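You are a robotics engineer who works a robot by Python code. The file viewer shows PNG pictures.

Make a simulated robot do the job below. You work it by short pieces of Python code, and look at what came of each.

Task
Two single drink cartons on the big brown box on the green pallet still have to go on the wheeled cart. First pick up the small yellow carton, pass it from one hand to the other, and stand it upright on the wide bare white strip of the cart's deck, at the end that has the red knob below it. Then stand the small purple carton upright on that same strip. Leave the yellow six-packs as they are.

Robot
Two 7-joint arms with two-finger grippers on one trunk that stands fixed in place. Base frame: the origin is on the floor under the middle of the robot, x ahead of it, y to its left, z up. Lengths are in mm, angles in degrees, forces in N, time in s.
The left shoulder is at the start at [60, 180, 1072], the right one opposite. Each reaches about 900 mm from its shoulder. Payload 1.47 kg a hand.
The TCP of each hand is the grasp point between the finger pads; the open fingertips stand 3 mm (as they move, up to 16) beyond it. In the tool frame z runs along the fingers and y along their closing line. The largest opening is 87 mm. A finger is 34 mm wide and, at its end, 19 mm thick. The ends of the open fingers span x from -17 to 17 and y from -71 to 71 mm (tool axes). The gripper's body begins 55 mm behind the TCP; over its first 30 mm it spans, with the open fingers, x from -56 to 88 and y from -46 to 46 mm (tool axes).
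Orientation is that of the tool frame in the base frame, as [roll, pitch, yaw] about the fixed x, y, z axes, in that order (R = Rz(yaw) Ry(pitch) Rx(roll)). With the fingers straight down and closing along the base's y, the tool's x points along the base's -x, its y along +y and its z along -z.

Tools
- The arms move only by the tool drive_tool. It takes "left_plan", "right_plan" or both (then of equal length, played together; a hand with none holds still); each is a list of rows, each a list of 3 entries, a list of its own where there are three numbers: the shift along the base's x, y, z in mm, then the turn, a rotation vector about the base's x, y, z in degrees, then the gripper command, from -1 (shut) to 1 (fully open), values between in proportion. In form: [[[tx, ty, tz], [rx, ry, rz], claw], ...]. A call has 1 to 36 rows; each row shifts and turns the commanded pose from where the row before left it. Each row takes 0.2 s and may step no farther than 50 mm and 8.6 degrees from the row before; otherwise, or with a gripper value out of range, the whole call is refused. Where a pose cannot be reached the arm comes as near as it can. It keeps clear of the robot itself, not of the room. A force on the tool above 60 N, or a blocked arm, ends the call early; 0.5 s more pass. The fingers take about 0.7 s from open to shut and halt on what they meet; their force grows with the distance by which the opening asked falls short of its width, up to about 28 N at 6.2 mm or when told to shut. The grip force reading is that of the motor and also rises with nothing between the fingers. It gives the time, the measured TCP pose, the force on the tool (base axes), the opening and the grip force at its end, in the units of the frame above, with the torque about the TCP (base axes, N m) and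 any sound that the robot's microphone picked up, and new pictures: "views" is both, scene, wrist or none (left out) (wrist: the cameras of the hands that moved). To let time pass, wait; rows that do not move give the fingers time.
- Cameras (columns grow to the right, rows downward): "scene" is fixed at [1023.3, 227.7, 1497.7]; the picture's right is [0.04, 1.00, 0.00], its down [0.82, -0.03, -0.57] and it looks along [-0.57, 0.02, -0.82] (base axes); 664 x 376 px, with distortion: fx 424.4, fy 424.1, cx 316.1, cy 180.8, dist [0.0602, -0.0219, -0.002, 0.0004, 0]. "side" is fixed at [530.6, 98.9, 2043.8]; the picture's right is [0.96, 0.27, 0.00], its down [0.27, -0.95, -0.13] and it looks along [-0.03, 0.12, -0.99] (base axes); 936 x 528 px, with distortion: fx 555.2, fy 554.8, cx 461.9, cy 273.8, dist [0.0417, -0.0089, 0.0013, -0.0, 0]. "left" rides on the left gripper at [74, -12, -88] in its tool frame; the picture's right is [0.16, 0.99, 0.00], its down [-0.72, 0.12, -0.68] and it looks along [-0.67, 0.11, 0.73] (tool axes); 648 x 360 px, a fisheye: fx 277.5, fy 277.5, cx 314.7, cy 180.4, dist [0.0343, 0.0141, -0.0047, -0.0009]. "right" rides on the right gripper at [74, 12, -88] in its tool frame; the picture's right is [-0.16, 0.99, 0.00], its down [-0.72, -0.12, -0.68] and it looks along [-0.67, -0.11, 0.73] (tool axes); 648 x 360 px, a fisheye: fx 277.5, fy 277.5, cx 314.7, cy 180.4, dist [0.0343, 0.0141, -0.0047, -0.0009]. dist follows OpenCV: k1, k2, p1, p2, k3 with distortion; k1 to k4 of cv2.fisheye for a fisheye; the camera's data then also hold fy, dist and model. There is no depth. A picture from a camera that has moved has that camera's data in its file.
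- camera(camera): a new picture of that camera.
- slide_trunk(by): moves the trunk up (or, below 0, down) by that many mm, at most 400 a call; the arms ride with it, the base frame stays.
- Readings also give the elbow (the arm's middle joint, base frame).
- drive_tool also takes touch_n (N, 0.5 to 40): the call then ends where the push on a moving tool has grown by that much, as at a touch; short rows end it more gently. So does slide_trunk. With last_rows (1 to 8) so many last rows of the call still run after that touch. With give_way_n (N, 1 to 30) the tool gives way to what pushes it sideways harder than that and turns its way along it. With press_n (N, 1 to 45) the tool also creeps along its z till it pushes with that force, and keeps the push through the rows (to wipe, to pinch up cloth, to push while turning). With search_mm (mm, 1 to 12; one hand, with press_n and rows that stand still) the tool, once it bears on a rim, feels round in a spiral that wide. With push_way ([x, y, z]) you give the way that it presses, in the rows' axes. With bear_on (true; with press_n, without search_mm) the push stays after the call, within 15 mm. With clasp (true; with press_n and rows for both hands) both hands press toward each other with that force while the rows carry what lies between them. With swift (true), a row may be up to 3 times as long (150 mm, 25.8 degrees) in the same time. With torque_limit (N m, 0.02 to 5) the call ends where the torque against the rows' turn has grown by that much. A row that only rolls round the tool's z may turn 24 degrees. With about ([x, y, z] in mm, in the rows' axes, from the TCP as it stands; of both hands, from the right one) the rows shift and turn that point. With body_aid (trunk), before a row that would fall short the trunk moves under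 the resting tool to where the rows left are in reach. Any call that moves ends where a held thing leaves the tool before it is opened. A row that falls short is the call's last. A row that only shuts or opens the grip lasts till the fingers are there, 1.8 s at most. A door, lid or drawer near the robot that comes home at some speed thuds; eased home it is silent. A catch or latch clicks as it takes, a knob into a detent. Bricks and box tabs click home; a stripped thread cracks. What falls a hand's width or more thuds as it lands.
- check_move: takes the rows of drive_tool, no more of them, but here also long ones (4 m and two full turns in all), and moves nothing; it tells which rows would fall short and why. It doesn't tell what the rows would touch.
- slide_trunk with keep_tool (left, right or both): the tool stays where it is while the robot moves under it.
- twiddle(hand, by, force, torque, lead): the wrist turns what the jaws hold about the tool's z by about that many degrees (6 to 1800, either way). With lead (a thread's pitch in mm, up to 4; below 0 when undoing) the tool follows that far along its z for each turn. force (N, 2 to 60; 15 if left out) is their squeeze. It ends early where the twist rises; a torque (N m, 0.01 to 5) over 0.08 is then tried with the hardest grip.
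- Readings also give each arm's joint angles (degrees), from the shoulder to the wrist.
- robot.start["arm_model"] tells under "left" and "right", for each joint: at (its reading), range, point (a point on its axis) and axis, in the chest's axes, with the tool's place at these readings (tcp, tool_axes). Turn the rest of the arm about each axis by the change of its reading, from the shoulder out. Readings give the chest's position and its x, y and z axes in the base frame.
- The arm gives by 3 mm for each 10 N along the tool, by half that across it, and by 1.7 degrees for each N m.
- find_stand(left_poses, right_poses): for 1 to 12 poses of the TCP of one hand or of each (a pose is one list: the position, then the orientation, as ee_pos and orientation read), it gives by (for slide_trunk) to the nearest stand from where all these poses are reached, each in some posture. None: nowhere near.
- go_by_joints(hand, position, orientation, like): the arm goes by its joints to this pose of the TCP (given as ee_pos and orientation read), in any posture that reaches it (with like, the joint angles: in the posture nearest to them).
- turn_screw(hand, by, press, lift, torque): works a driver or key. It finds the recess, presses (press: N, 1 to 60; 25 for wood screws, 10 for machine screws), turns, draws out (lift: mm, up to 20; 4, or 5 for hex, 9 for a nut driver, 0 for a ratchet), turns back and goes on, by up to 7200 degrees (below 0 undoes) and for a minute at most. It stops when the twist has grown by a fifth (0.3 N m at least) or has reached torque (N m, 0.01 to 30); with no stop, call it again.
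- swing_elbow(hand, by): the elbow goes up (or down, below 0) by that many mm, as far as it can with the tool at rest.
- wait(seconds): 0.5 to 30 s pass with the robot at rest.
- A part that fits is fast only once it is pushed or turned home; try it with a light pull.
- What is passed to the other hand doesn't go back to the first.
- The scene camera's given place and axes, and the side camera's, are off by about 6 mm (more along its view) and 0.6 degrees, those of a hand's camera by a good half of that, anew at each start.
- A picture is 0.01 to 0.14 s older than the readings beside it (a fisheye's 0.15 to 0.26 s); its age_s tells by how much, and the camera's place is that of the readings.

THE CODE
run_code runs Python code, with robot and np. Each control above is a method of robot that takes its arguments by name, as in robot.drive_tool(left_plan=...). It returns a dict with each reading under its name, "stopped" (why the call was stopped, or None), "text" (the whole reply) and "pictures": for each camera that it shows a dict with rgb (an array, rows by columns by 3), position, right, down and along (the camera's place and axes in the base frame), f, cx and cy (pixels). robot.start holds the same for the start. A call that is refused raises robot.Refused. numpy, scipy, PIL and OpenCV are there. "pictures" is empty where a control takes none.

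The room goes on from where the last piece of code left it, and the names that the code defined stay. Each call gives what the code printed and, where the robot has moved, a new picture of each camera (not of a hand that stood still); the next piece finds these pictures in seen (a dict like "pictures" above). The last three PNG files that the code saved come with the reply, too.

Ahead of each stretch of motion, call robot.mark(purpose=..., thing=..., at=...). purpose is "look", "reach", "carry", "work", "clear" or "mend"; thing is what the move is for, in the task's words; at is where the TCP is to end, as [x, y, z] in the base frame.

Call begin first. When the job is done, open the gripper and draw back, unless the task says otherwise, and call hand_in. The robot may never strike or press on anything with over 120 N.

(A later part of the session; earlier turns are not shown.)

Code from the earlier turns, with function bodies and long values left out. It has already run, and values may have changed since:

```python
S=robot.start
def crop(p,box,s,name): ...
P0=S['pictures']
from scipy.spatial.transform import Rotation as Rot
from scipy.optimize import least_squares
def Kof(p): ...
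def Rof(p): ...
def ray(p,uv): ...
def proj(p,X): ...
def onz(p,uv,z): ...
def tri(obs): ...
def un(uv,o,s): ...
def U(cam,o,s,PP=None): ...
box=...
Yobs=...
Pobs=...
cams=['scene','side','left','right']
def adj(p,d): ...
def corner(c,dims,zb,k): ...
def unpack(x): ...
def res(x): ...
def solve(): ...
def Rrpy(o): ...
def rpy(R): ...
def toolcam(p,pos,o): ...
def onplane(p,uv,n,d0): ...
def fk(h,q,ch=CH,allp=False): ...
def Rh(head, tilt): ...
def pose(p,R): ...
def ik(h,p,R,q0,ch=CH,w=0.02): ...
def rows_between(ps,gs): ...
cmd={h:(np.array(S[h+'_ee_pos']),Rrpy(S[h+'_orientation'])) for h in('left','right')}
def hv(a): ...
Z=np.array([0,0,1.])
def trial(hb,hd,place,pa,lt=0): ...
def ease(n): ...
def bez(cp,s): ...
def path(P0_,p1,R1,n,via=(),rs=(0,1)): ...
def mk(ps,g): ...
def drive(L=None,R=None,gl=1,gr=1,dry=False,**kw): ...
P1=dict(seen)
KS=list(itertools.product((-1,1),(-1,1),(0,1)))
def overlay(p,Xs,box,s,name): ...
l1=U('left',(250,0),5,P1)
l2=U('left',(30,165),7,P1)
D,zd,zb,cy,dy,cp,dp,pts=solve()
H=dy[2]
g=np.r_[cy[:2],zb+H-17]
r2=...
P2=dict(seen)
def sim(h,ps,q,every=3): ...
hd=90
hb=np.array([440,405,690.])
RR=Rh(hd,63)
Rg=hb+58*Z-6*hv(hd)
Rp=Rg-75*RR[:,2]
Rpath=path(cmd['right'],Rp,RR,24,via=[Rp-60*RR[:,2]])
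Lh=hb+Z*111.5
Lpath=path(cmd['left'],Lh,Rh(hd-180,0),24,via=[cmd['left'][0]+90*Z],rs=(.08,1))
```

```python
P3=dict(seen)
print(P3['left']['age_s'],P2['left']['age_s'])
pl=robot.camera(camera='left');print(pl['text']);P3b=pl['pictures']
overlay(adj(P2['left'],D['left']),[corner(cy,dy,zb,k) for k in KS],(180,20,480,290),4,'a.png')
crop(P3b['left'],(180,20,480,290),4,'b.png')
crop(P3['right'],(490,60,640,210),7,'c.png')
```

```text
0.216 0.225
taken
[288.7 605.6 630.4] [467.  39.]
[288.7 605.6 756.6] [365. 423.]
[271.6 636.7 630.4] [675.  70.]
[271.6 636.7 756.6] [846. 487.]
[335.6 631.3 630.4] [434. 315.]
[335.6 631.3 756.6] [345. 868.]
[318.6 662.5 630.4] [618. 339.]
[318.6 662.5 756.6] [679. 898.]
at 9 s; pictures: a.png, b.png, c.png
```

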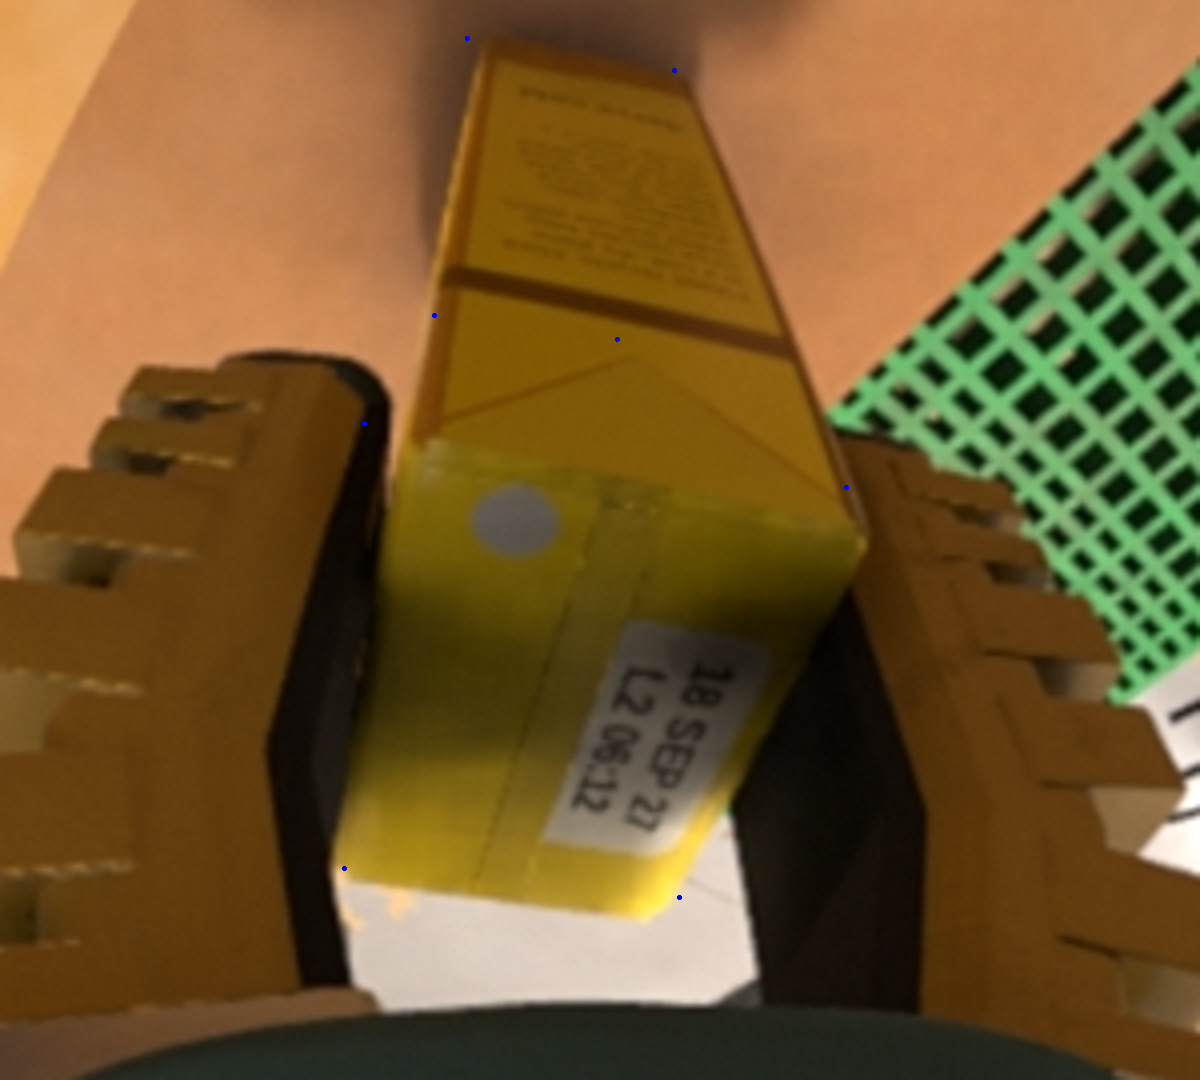

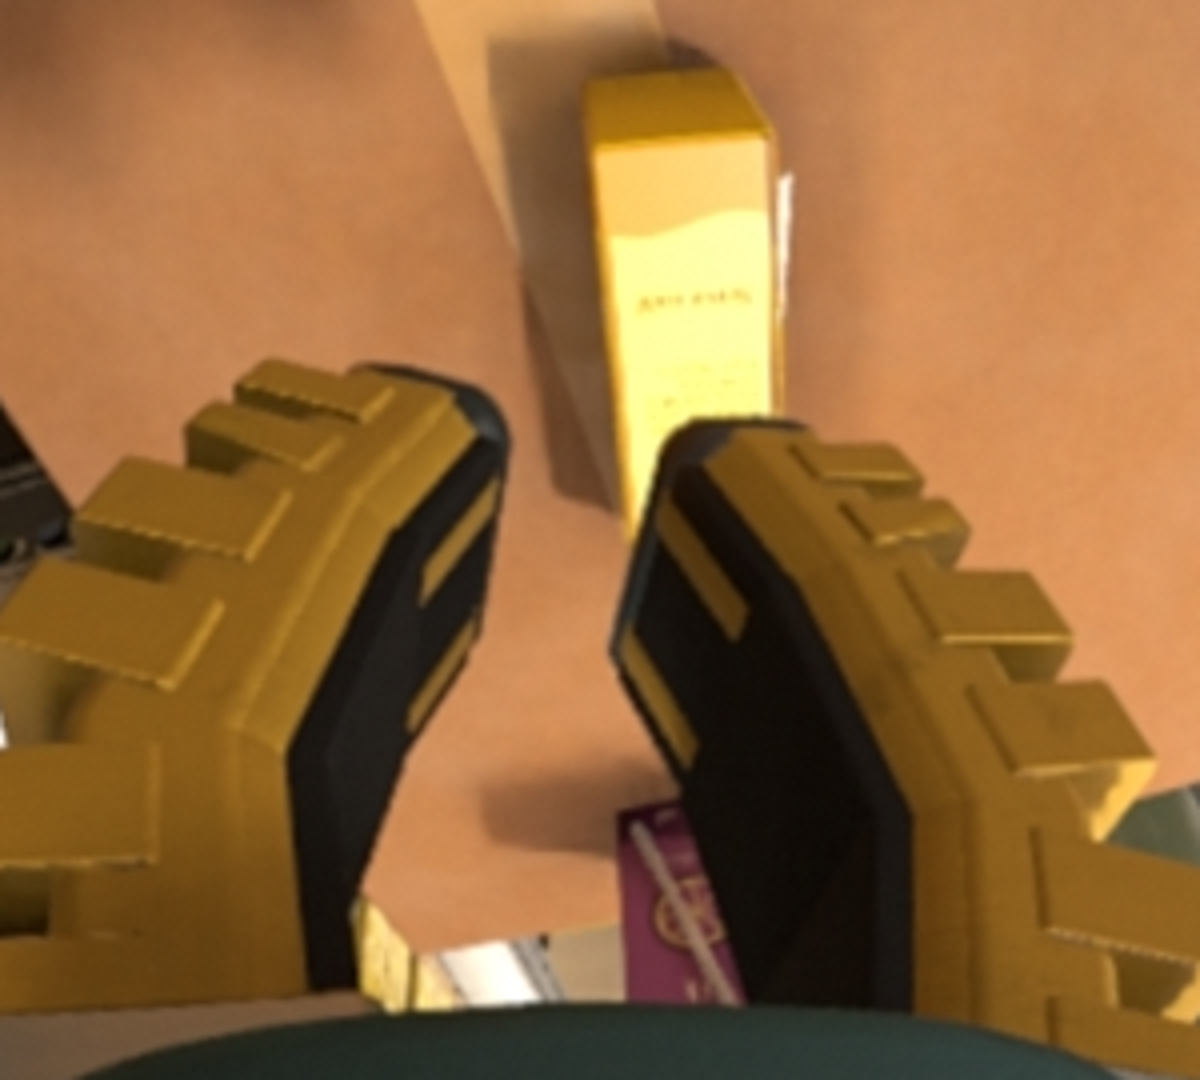

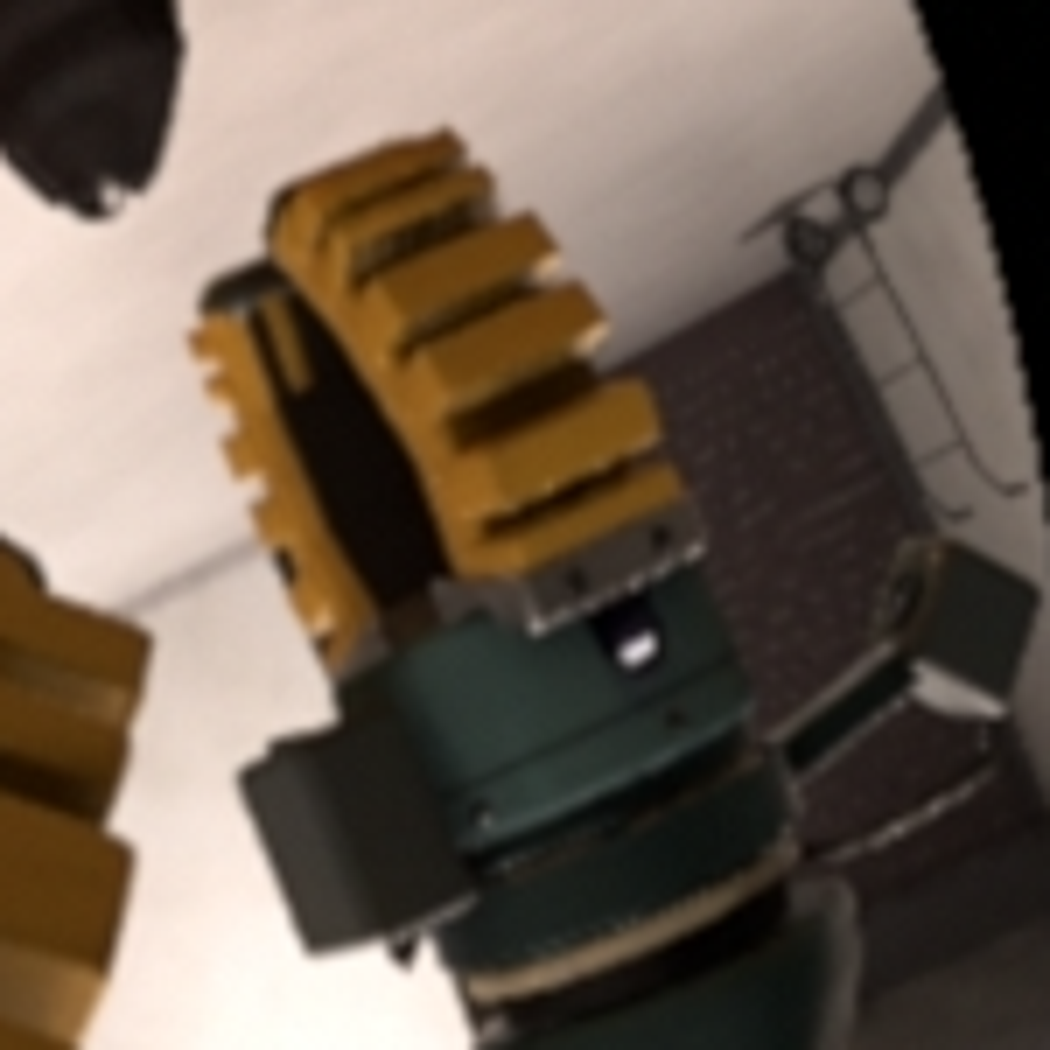

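```python
def tcam(h,d=None):
    s=-1 if h=='left' else 1
    q=toolcam(P0[h],S[h+'_ee_pos'],S[h+'_orientation'])
    return adj(q,d) if d is not None else q
for nm,d in(('raw',None),('adj',D['left'])):
    t=tcam('left',d);print(nm,t['position'])
    for lab,pp in(('graspL',[(300,985),(268,745),(320,545),(365,410),(335,370)]),('graspR',[(920,1003),(925,810),(855,600)]),('shutL',[(308,990),(288,750),(397,525),(478,432),(450,395)]),('shutR',[(914,1003),(912,812),(800,585),(703,465),(740,432)])):
        print(lab,[onplane(t,un(uv,(180,20),4),[1,0,0],17)[1:].round(1).tolist() for uv in pp])
    obs={(-1,-1,0):(483,37),(-1,1,0):(686,72),(-1,-1,1):(398,447),(-1,1,1):(872,532),(1,-1,1):(331,872),(1,1,1):(660,922)}
    def f(x):
        R=Rot.from_rotvec(np.radians(x[3:])).as_matrix()@np.diag([-1.,1,-1])
        return np.concatenate([proj(t,x[:3]+R@np.array([k[0]*53.6/2,k[1]*35.3/2,(k[2]-1)*126.4]))-un(uv,(180,20),4) for k,uv in obs.items()])
    s=least_squares(f,[0,0,-15,0,0,0]);print(s.x,s.fun)
crop(P3['scene'],(400,70,490,220),7,'a.png')
crop(P3['side'],(415,110,515,205),10,'b.png')
crop(P3['right'],(385,0,505,90),8,'c.png')
```

```text
raw [ 74.8 -11.5 -87.8]
graspL [[-16.4, -56.0], [-21.2, -37.9], [-20.9, -15.6], [-19.9, 6.4], [-24.0, 13.7]]
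graspR [[22.6, -54.3], [26.9, -37.7], [26.3, -13.7]]
shutL [[-15.9, -56.2], [-19.8, -38.1], [-14.8, -11.6], [-8.6, 5.0], [-11.8, 11.4]]
shutR [[22.1, -54.3], [25.7, -38.0], [21.1, -12.6], [14.1, 4.8], [19.1, 12.5]]
[  4.9   1.2 -22.5   0.2   1.    3.4] [-0.3 -1.4  0.3  1.3  0.  -0.7 -0.6  0.6  0.3  1.2  0.3 -0.9]
adj [ 68.3 -12.2 -82.1]
graspL [[-16.7, -54.0], [-20.9, -37.9], [-20.7, -18.2], [-19.8, 1.3], [-23.4, 7.8]]
graspR [[17.7, -52.6], [21.5, -37.9], [21.0, -16.7]]
shutL [[-16.2, -54.2], [-19.7, -38.1], [-15.3, -14.7], [-9.7, -0.0], [-12.6, 5.7]]
shutR [[17.4, -52.6], [20.5, -38.2], [16.5, -15.8], [10.3, -0.4], [14.7, 6.4]]
[ -1.7   0.3 -16.9   0.2   1.    3.6] [-0.3 -1.4  0.3  1.3  0.  -0.7 -0.6  0.6  0.3  1.2  0.3 -0.9]
at 9 s; pictures: a.png, b.png, c.png
```

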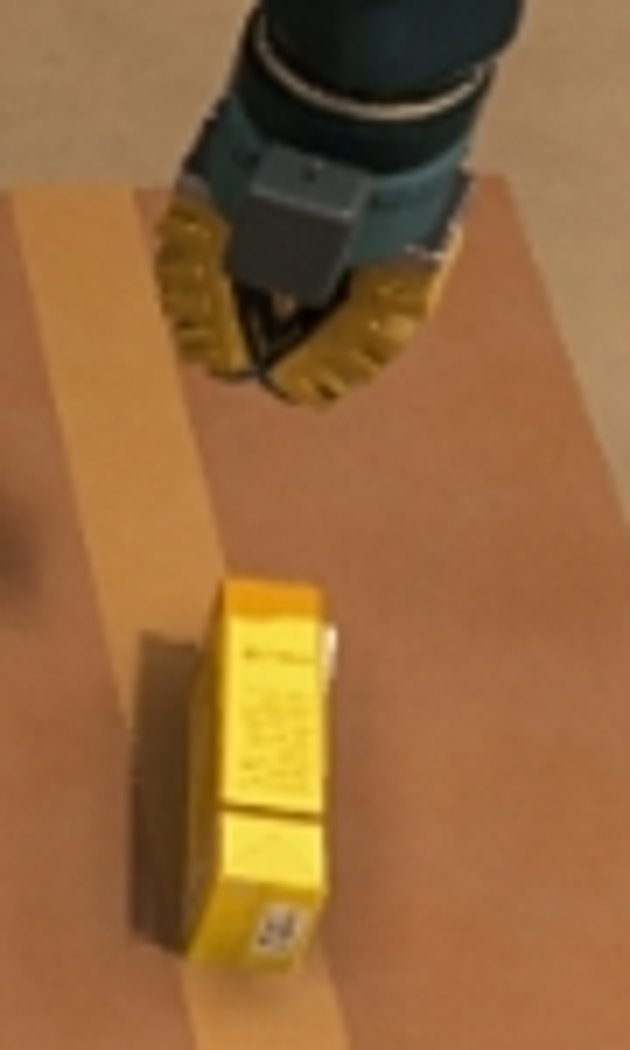

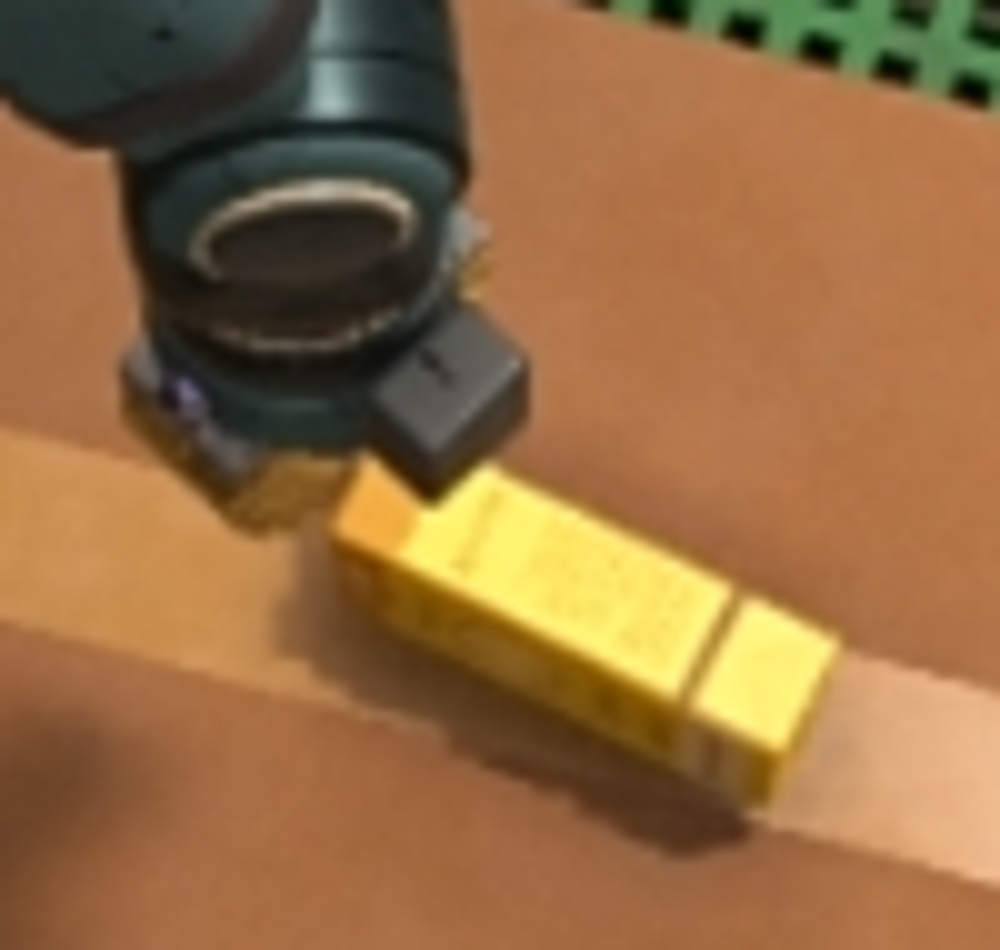

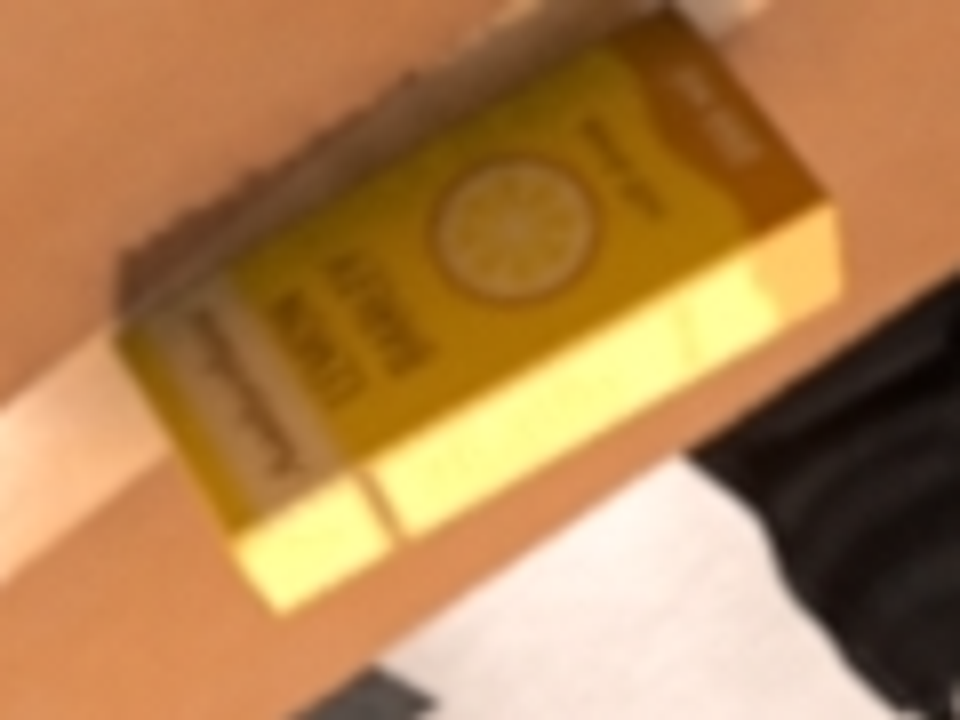

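```python
A3={c:adj(P3[c],D[c]) for c in cams}
s3=U('scene',(400,70),7,P3);d3=U('side',(415,110),10,P3);q3=U('right',(385,0),8,P3);l3=U('left',(180,20),4,P3b)
Lobs={(-1,-1,1):[s3(224,578),d3(329,530),q3(836,201),l3(593,143)],(-1,1,1):[s3(321,582),q3(847,292),l3(777,133)],
(1,-1,1):[s3(217,878),d3(781,757),q3(229,545)],(1,1,1):[s3(327,890),d3(841,640),q3(280,618)],
(1,-1,0):[s3(186,965),d3(765,812),q3(114,340)],(1,1,0):[s3(293,975)],(-1,-1,0):[q3(673,8),l3(583,77)],(-1,1,0):[l3(728,68)]}
def f(x,Dd=None):
    return np.concatenate([proj(adj(p,D[c]),corner(x[:3],(126.5,35.2,53.6),x[3],k))-uv for k,o in Lobs.items() for c,p,uv in o])
s=least_squares(f,[450,520,-12,630]);print(s.x,s.fun.reshape(-1,2).T)
overlay(A3['right'],[corner(cp,dp,zb,k) for k in KS]+[np.r_[pts[i],zb] for i in(10,11,12,13)],(225,70,395,180),6,'a.png')
crop(P0['left'],(100,100,548,360),3,'b.png')
```

```text
[431.9 535.2 -10.8 637. ] [[-0.6 -1.  -2.6 -1.1  0.3 -3.   0.7  0.4 -1.1 -3.4  0.6 -1.  -3.5  0.  -0.5 -4.7 -0.1 -2.6 -1.   1.6]
 [-2.8  0.2  2.3  0.7 -1.8  2.6 -2.8 -3.  -1.   1.6 -2.8 -1.5  0.7 -2.9 -0.5 -0.2 -2.5 -0.5 -0.2 -3. ]]
[654.9 464.9 630.4] [482. 138.]
[654.9 464.9 757.1] [628. 538.]
[620.3 465.5 630.4] [563.  66.]
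[620.3 465.5 757.1] [724. 478.]
[655.9 518.6 630.4] [608. 168.]
[655.9 518.6 757.1] [752. 539.]
[621.2 519.2 630.4] [687. 104.]
[621.2 519.2 757.1] [844. 485.]
[694.1 705.9 630.4] [858. 295.]
[695.3 351.9 630.4] [ 65. 167.]
[697.3 504.7 630.4] [491. 234.]
[696.8 555.  630.4] [600. 251.]
at 9 s; pictures: a.png, b.png
```

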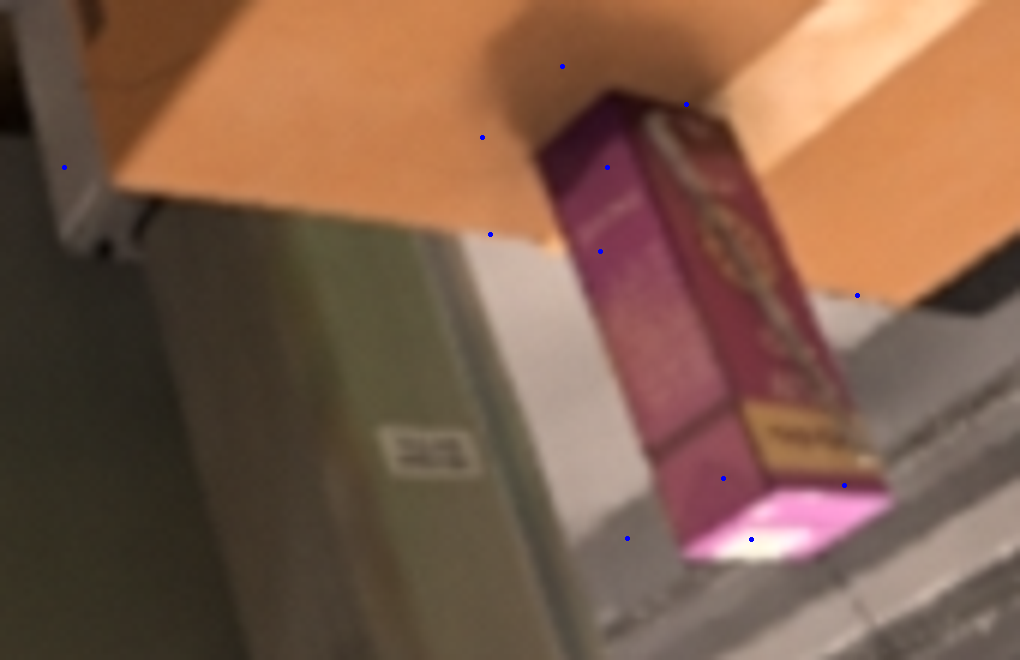

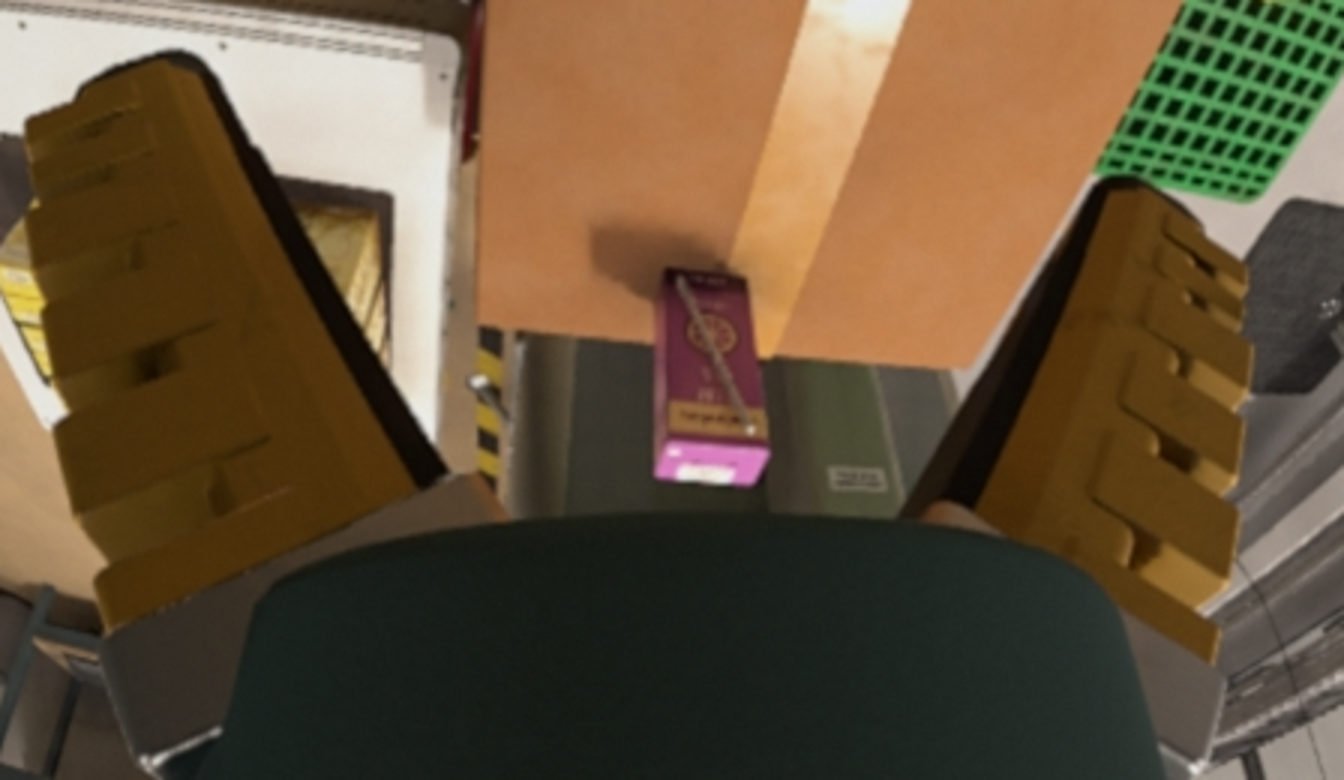

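```python
w=robot.wait(seconds=0.5);print(w['text'])
def shots(cs=cams): return {c:robot.camera(camera=c)['pictures'][c] for c in cs}
P4=shots()
A4={c:adj(P4[c],D[c]) for c in cams}
overlay(A4['right'],[corner(cp,dp,zb,k) for k in KS]+[np.r_[pts[i],zb] for i in(10,11,12,13)],(225,70,395,180),6,'a.png')
crop(P4['left'],(180,20,480,290),4,'b.png')
crop(P4['right'],(385,0,505,90),8,'c.png')
print(np.abs(P4['scene']['rgb'][145:215,415:455].astype(int)-P3['scene']['rgb'][145:215,415:455]).mean())
```

```text
t: 9.7
left_ee_pos: [371.0, 521.6, 808.3]
left_orientation: [179.9, 0.0, 150.8]
left_contact_force: [0.4, -0.4, 0.5]
left_mean force: [0.19, -0.37, 0.06]
left_moment: [0.02, -0.01, -0.01]
left_finger_gap: 0.0
left_finger_force: 17.9
left_joint angles: [46.5, 32.1, -1.7, 109.3, -29.2, 26.5, -52.2]
left_elbow: [215.1, 432.3, 1285.8]
right_ee_pos: [470.1, 222.3, 847.8]
right_orientation: [164.1, 34.0, -139.1]
right_contact_force: [-0.4, -0.1, -0.8]
right_mean force: [-0.05, 0.2, 0.23]
right_moment: [-0.02, -0.02, 0.04]
right_finger_gap: 86.8
right_finger_force: 0.0
right_joint angles: [-34.2, 60.0, 0.4, 107.1, -32.3, -7.8, 19.0]
right_elbow: [336.0, -51.3, 1276.1]
trunk travel left (down, up): [-72.0, 158.0]
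chest position: [30.5, -0.1, 1073.9]
chest axes: [[1.0, 0.0, 0.0001], [0.0, 1.0, 0.0001], [-0.0001, -0.0001, 1.0]]
[654.9 464.9 630.4] [483. 137.]
[654.9 464.9 757.1] [629. 538.]
[620.3 465.5 630.4] [563.  66.]
[620.3 465.5 757.1] [725. 478.]
[655.9 518.6 630.4] [608. 167.]
[655.9 518.6 757.1] [753. 539.]
[621.2 519.2 630.4] [687. 104.]
[621.2 519.2 757.1] [845. 484.]
[694.1 705.9 630.4] [858. 295.]
[695.3 351.9 630.4] [ 66. 168.]
[697.3 504.7 630.4] [491. 234.]
[696.8 555.  630.4] [601. 251.]
0.7916666666666666
at 10 s; pictures: scene, side, a.png, b.png, c.png
```

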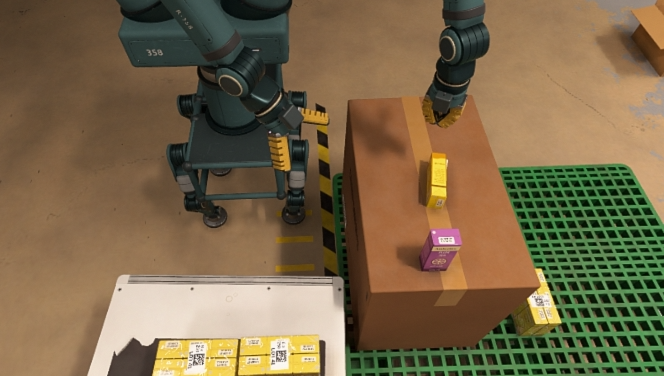

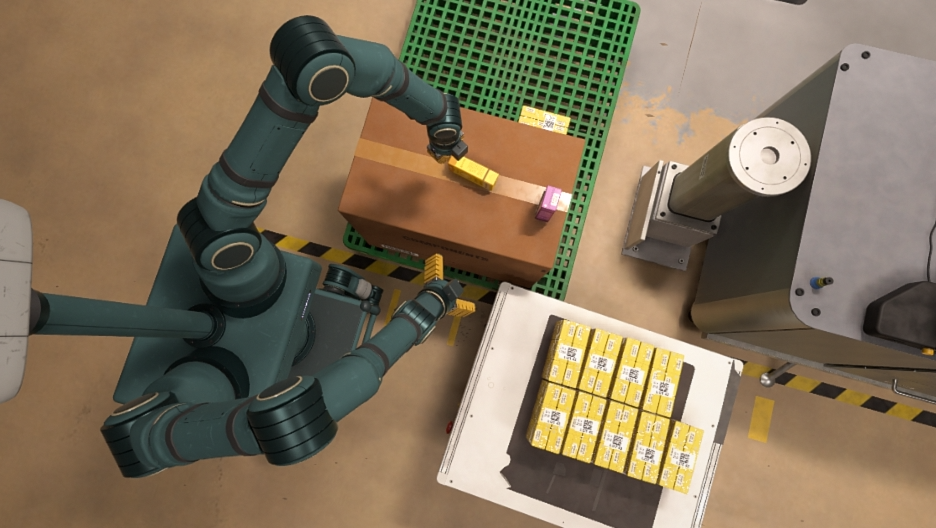

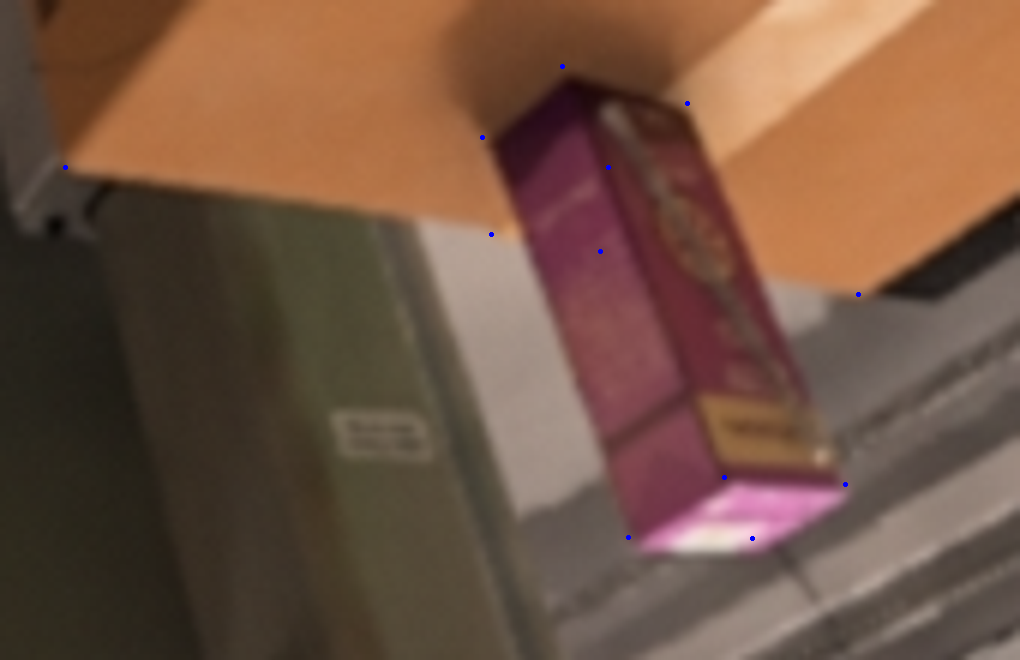

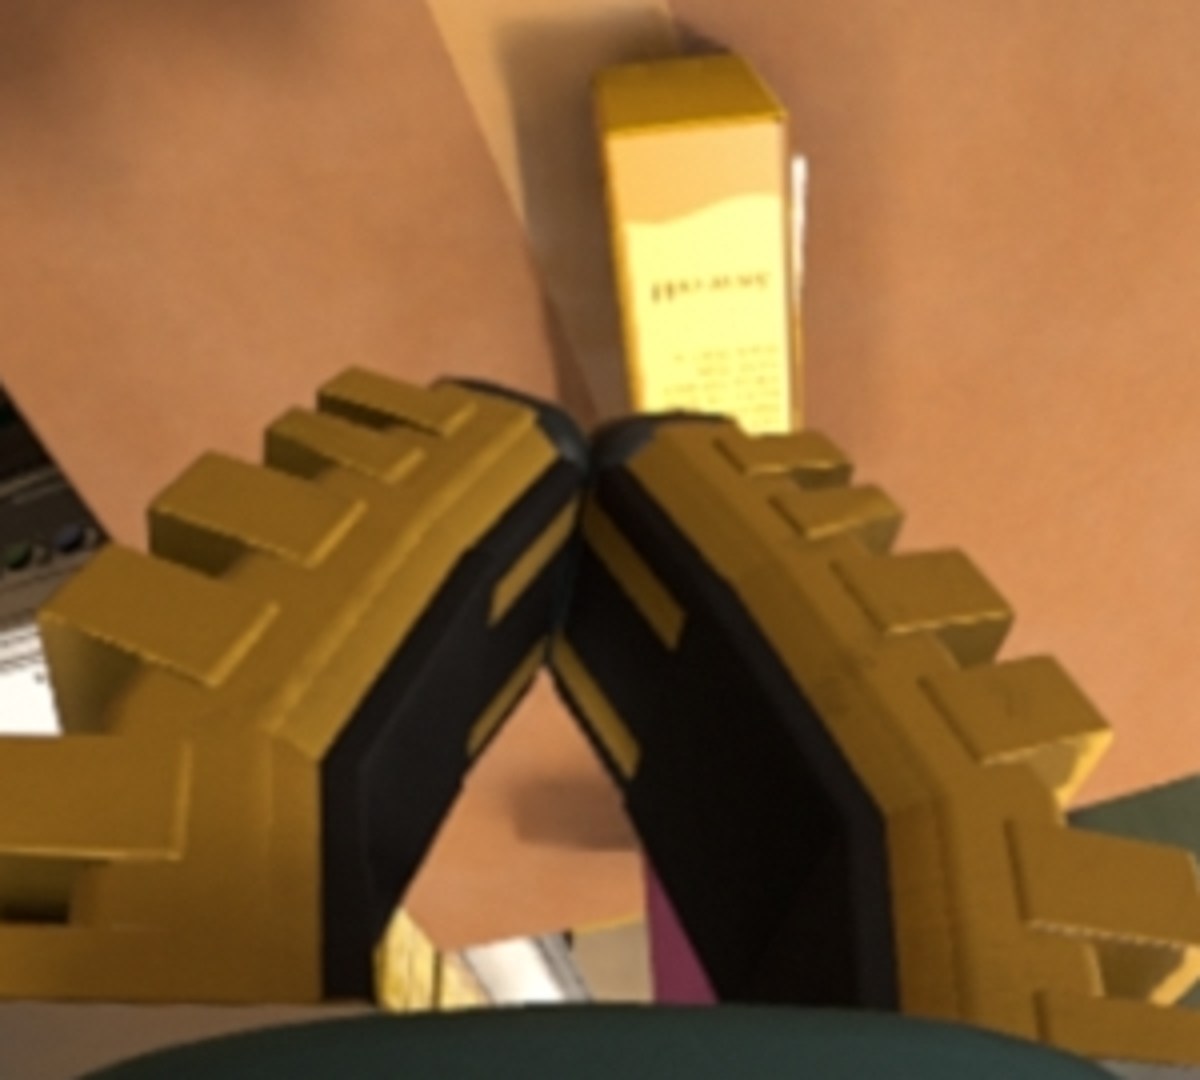

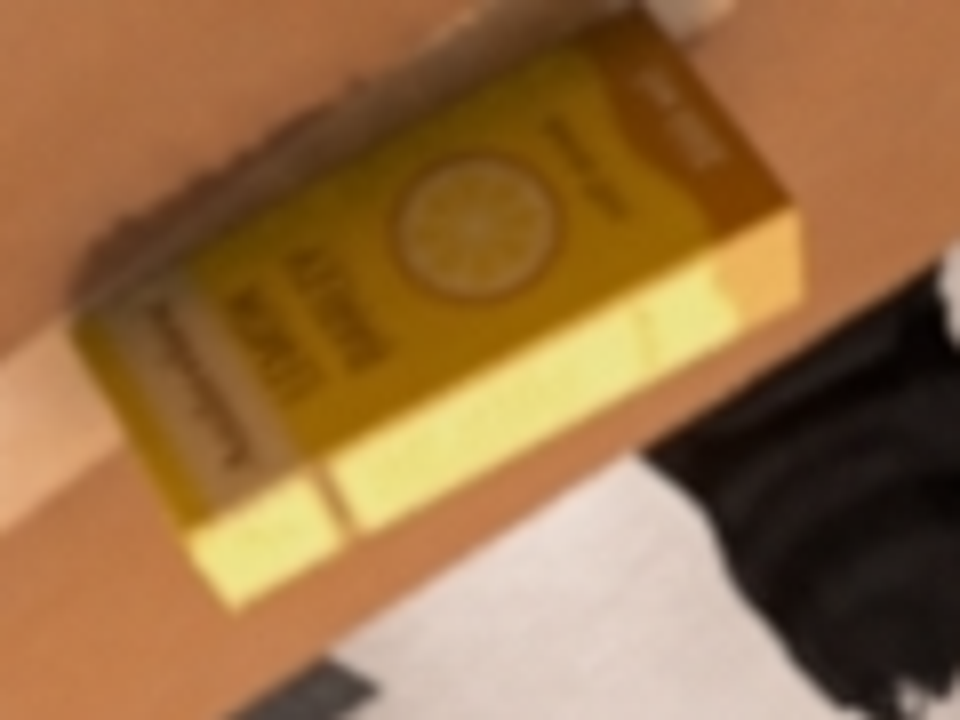

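```python
q4=U('right',(385,0),8,P4);l4=U('left',(180,20),4,P4);q5=U('right',(225,70),6,P4)
Lobs={(-1,-1,1):[s3(224,578),d3(329,530),q4(800,202),l4(605,133)],(-1,1,1):[s3(321,582),q4(806,297),l4(792,116)],
(1,-1,1):[s3(217,878),d3(781,757),q4(184,538)],(1,1,1):[s3(327,890),d3(841,640),q4(233,613)],
(1,-1,0):[s3(186,965),d3(765,812),q4(69,330)],(1,1,0):[s3(293,975)],(-1,-1,0):[q4(637,3),l4(592,68)],(-1,1,0):[l4(737,52)]}
Pobs[(-1,1,0)].append(q5(570,76));Pobs[(-1,-1,0)].append(q5(491,147));Pobs[(1,1,0)].append(q5(685,108));Pobs[(-1,1,1)].append(q5(728,479));Pobs[(1,1,1)].append(q5(851,490));Pobs[(-1,-1,1)].append(q5(635,551));Pobs[(1,-1,1)].append(q5(760,554))
box['b++'].append(q5(862,298));box['b+-'].append(q5(63,170))
def res2(x):
    r=res(x[:-3]);D,zd,zb,cy,dy,cp,dp,pts=unpack(x[:-3])
    e=[(proj(adj(p,D[c]),corner(x[-3:],(dy[2],dy[1],dy[0]),zb,k))-uv)/.5 for k,o in Lobs.items() for c,p,uv in o]
    t=tcam('left',D['left']);t2=tcam('right',D['right'])
    op=lambda uv,xx:onplane(t,un(uv,(180,20),4),[1,0,0],xx)
    sym=[op((588,462),14)[1],op((547,650),-14)[1]]
    for a,b in(((322,762),(885,815)),((560,457),(625,464))):
        A,B=op(a,17),op(b,17);sym+=[(A[1]+B[1])/2,(A[2]-B[2])/2]
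    # the same open-finger corners in both hand cameras
    for a,b in(((1245,268),(1238,152)),((1240,512),(1190,437)),((26,120),(96,287)),((55,428),(123,517))):
        A=onplane(t,un(a,(100,100),3),[1,0,0],17);B=onplane(t2,un(b,(100,100),3),[1,0,0],17);sym+=list((A-B)[1:]/2)
    return np.r_[r,np.concatenate(e),np.array(sym)/.4]
x0=np.r_[np.concatenate([D[c] for c in cams]),zd,zb,cy,dy,cp,dp,pts.ravel(),432,535,-11]
s=least_squares(res2,x0,loss='soft_l1',x_scale='jac');sig=np.sqrt(np.diag(np.linalg.inv(s.jac.T@s.jac)))
print('rms',np.sqrt(np.mean(s.fun**2)),s.fun[-14:])
o=unpack(s.x[:-3]);e=unpack(sig[:-3])
for c in cams: print(c,np.round(o[0][c],2).tolist())
for n,a,b in zip('zd zb cy dy cp dp'.split(),o[1:],e[1:]): print(n,np.round(a,1),'+-',np.round(b,1))
cl=s.x[-3:];print('lying',cl,sig[-3:])
D,zd,zb,cy,dy,cp,dp,pts=o
for h in('left','right'):print(h,tcam(h,D[h])['position'])
t=tcam('left',D['left'])
for uv,xx in(((588,462),14),((547,650),-14),((450,379),12),((690,411),12)):print(uv,onplane(t,un(uv,(180,20),4),[1,0,0],xx))
for uv in((1245,268),(26,120)):print(onplane(t,un(uv,(100,100),3),[1,0,0],17))
```

```text
rms 0.9856470415418291 [ 0.   1.9 -0.3 -0.1 -0.7 -0.4 -1.1 -0.   0.8  0.3 -0.7  0.5  0.6 -0.5]
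scene [1.91, -8.15, 0.13, -0.32, 0.34, -0.32]
side [-0.95, -0.69, -1.16, -0.07, 0.17, -0.34]
left [-2.14, 2.25, 7.49, -0.1, 0.2, -0.29]
right [-0.17, -1.46, -0.06, 0.07, 0.03, 0.14]
zd 451.0 +- 2.0
zb 631.5 +- 1.3
cy [303.6 633.4  28.6] +- [0.6 0.6 0.3]
dy [ 53.   35.2 127.5] +- [0.4 0.3 0.4]
cp [637.4 491.3  89.1] +- [1.  0.7 0.6]
dp [ 53.6  34.5 126.8] +- [0.5 0.6 0.6]
lying [433.4 536.4 -11.9] [0.7 0.4 0.3]
left [ 67.9 -12.6 -83.8]
right [ 75.8  12.7 -87.8]
(588, 462) [14.   0.   0.2]
(547, 650) [-14.    0.7   5.2]
(450, 379) [ 12.  -13.3  15.6]
(690, 411) [12.  11.7 15.8]
[ 17.   72.9 -19.8]
[ 17.  -73.  -19.6]
at 10 s; pictures: none, as the robot has not moved
```

```python
H=127.2;W=53.3;Tk=35.
hL=53.
g=np.r_[cl[:2],zb+20.5]-(H/2-hL)*hv(cl[2]);print(g)
L=path(cmd['left'],g,Rh(cl[2],0),14,via=[g+130*Z,g+80*Z],rs=(0,.6))
L=L+[L[-1]]*3
robot.mark(purpose='mend',thing='small yellow carton',at=g.tolist())
r5=drive(L=L,gl=[.7]*15+[-1,-1])
Pa=shots(['left'])
w=robot.wait(seconds=1.0);print({k:v for k,v in w.items() if k.startswith('left_')})
Pb=shots(['left'])
crop(Pa['left'],(150,0,520,290),3,'a.png');crop(Pb['left'],(150,0,520,290),3,'b.png')
```

```text
[423.1 538.6 652. ]
rows 17 max step 18.8 3.1
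check: every row is in reach
t: 13.8
left_ee_pos: [423.7, 538.2, 650.8]
left_orientation: [-179.8, -0.2, 167.9]
left_contact_force: [-0.5, -1.0, 0.4]
left_mean force: [-0.22, -0.58, 0.41]
left_moment: [-0.08, -0.01, 0.01]
left_finger_gap: 36.6
left_finger_force: 27.9
left_joint angles: [45.1, 58.1, -5.6, 86.9, -23.7, 22.0, -38.5]
left_elbow: [291.3, 456.7, 1142.9]
right_ee_pos: [470.1, 222.4, 847.8]
right_orientation: [164.1, 34.0, -139.1]
right_contact_force: [-0.1, -0.1, -0.5]
right_mean force: [-0.26, 0.17, 0.05]
right_moment: [-0.01, 0.0, 0.0]
right_finger_gap: 86.8
right_finger_force: 0.1
right_joint angles: [-34.2, 60.0, 0.4, 107.1, -32.3, -7.8, 19.0]
right_elbow: [336.0, -51.3, 1276.1]
left joints allow a turn about the tool's z of: [160.0, -280.0]
trunk travel left (down, up): [-72.0, 158.0]
chest position: [30.6, -0.1, 1073.9]
chest axes: [[1.0, 0.0, 0.0], [0.0, 1.0, 0.0001], [0.0, -0.0001, 1.0]]
{'left_ee_pos': [423.8, 538.3, 650.8], 'left_orientation': [-179.9, -0.2, 167.9], 'left_contact_force': [-0.6, -1.2, 0.0], 'left_mean force': [0.01, -1.63, 0.16], 'left_moment': [-0.1, -0.01, -0.03], 'left_finger_gap': 36.6, 'left_finger_force': 27.7, 'left_joint angles': [45.1, 58.1, -5.6, 86.9, -23.7, 22.0, -38.5], 'left_elbow': [291.3, 456.7, 1142.9]}
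at 15 s; pictures: scene, left, side, a.png, b.png
```

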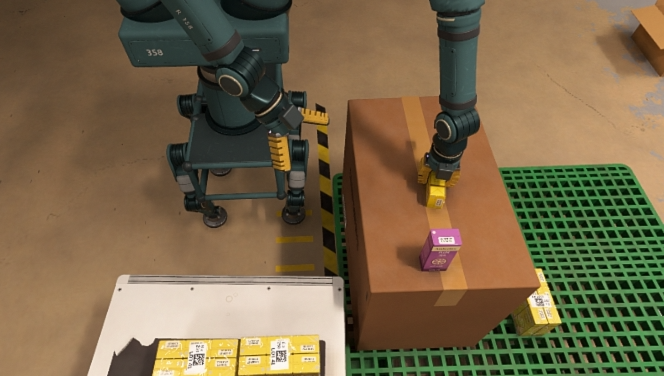

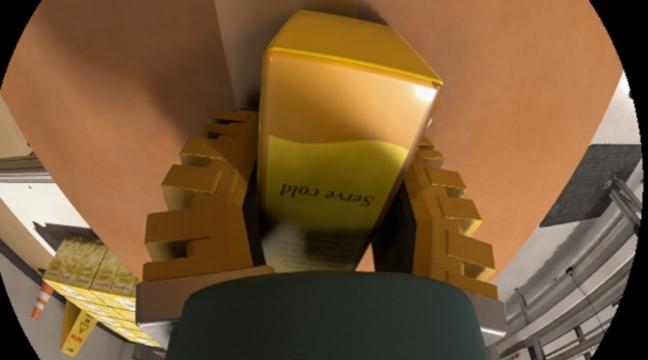

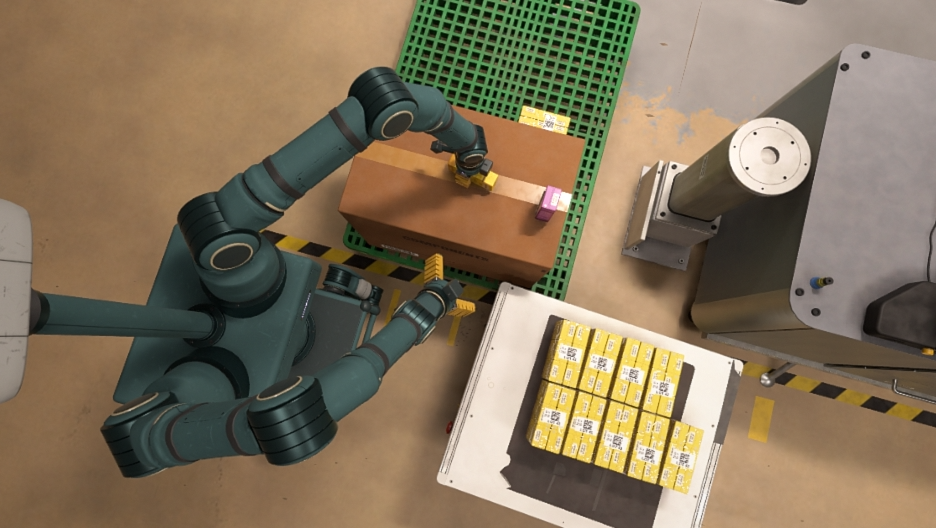

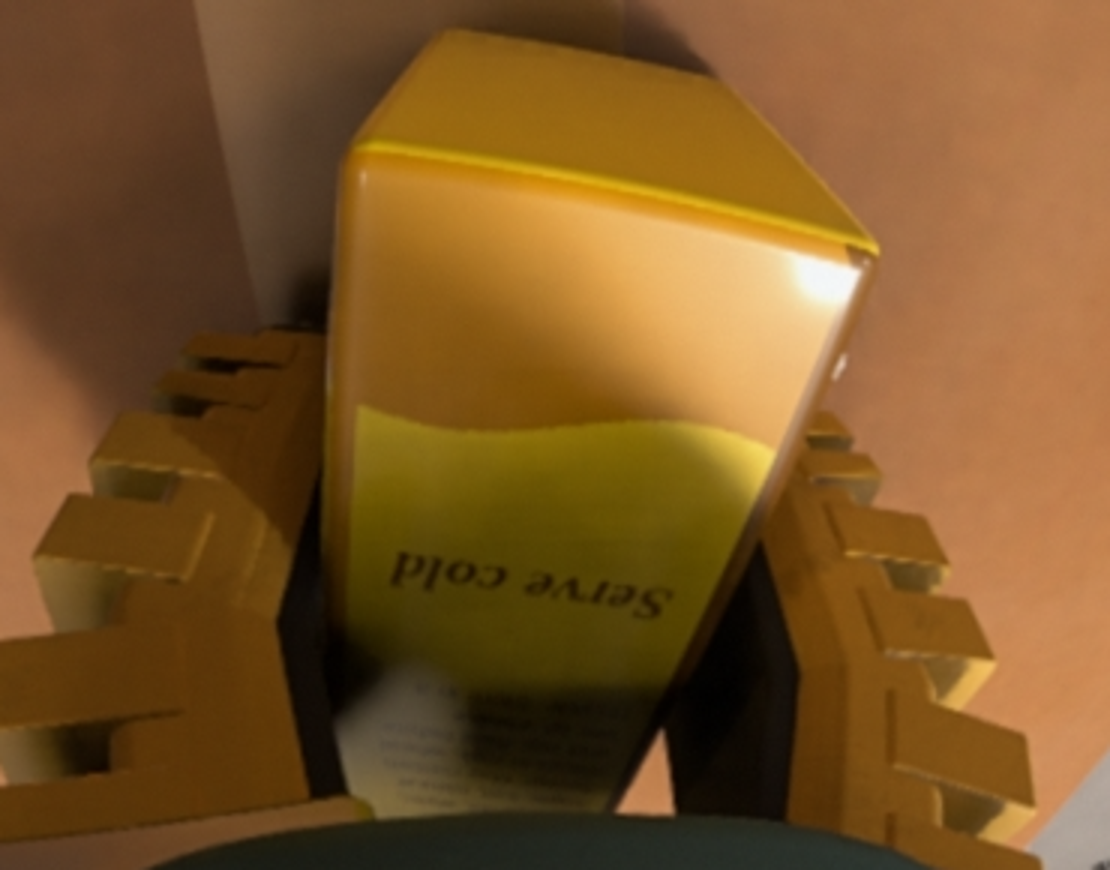

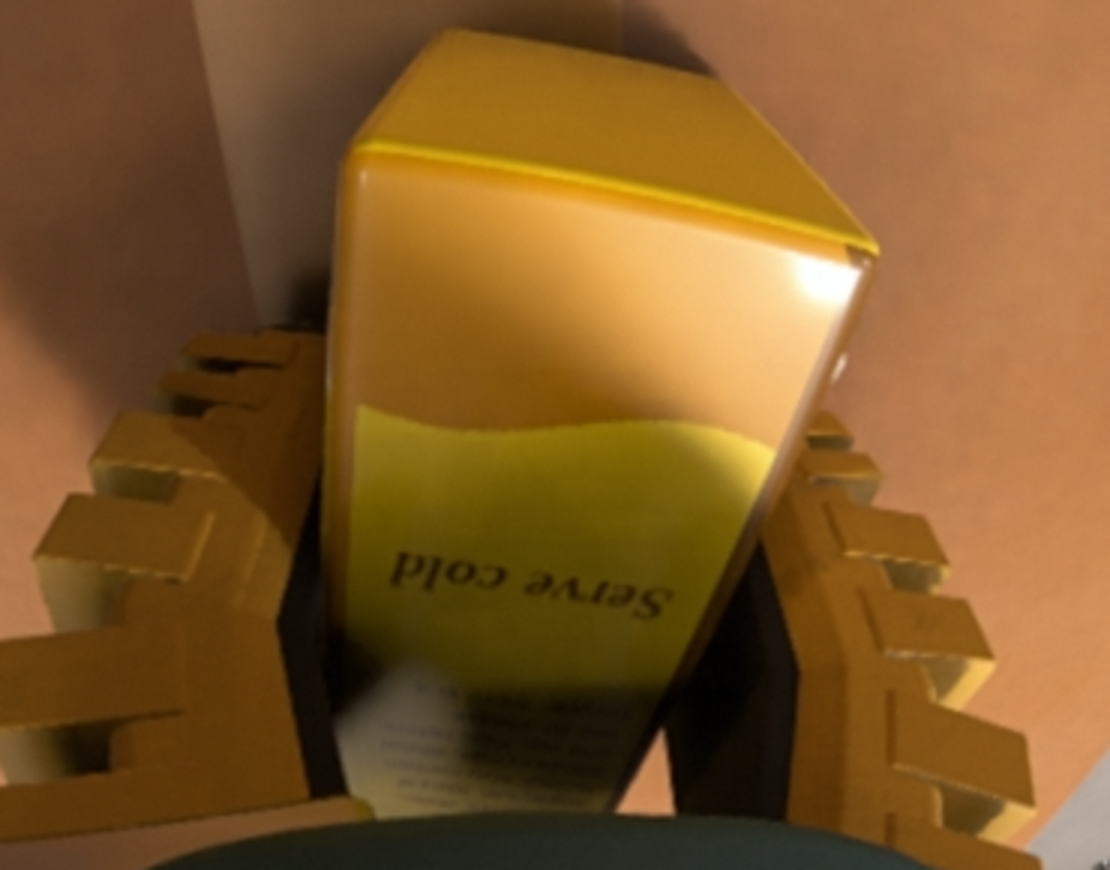

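```python
g2=cmd['left'][0]+15*Z
robot.mark(purpose='mend',thing='small yellow carton',at=g2.tolist())
r6=drive(L=path(cmd['left'],g2,cmd['left'][1],4),gl=-1)
Pc=shots(['left'])
w=robot.wait(seconds=1.5);print({k:v for k,v in w.items() if k.startswith('left_')})
Pd=shots(['left'])
crop(Pc['left'],(150,0,520,290),3,'a.png');crop(Pd['left'],(150,0,520,290),3,'b.png')
```

```text
rows 4 max step 5.2 0.0
check: every row is in reach
t: 16.0
left_ee_pos: [423.6, 538.1, 667.3]
left_orientation: [179.9, -0.2, 168.0]
left_contact_force: [0.7, -0.2, -3.2]
left_moment: [0.03, 0.06, -0.02]
left_finger_gap: 36.6
left_finger_force: 27.6
left_joint angles: [44.4, 55.8, -5.8, 89.0, -23.7, 22.3, -38.3]
left_elbow: [286.4, 453.1, 1157.9]
right_ee_pos: [470.3, 222.6, 847.6]
right_orientation: [164.1, 34.0, -139.1]
right_contact_force: [-0.8, -0.2, -0.4]
right_moment: [-0.01, -0.02, -0.01]
right_finger_gap: 86.8
right_finger_force: 0.1
right_joint angles: [-34.2, 60.0, 0.4, 107.1, -32.3, -7.8, 19.0]
right_elbow: [336.0, -51.3, 1276.1]
left joints allow a turn about the tool's z of: [160.0, -280.0]
trunk travel left (down, up): [-72.0, 158.0]
chest position: [30.8, 0.2, 1073.9]
chest axes: [[1.0, 0.0, -0.0002], [0.0, 1.0, -0.0002], [0.0002, 0.0002, 1.0]]
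{'left_ee_pos': [423.6, 538.2, 667.3], 'left_orientation': [179.9, -0.2, 168.0], 'left_contact_force': [0.3, 0.9, -2.2], 'left_mean force': [0.0, 0.06, -2.64], 'left_moment': [0.09, 0.04, 0.01], 'left_finger_gap': 36.6, 'left_finger_force': 27.3, 'left_joint angles': [44.4, 55.8, -5.8, 89.0, -23.6, 22.3, -38.3], 'left_elbow': [286.4, 453.1, 1157.9]}
at 18 s; pictures: scene, left, side, a.png, b.png
```

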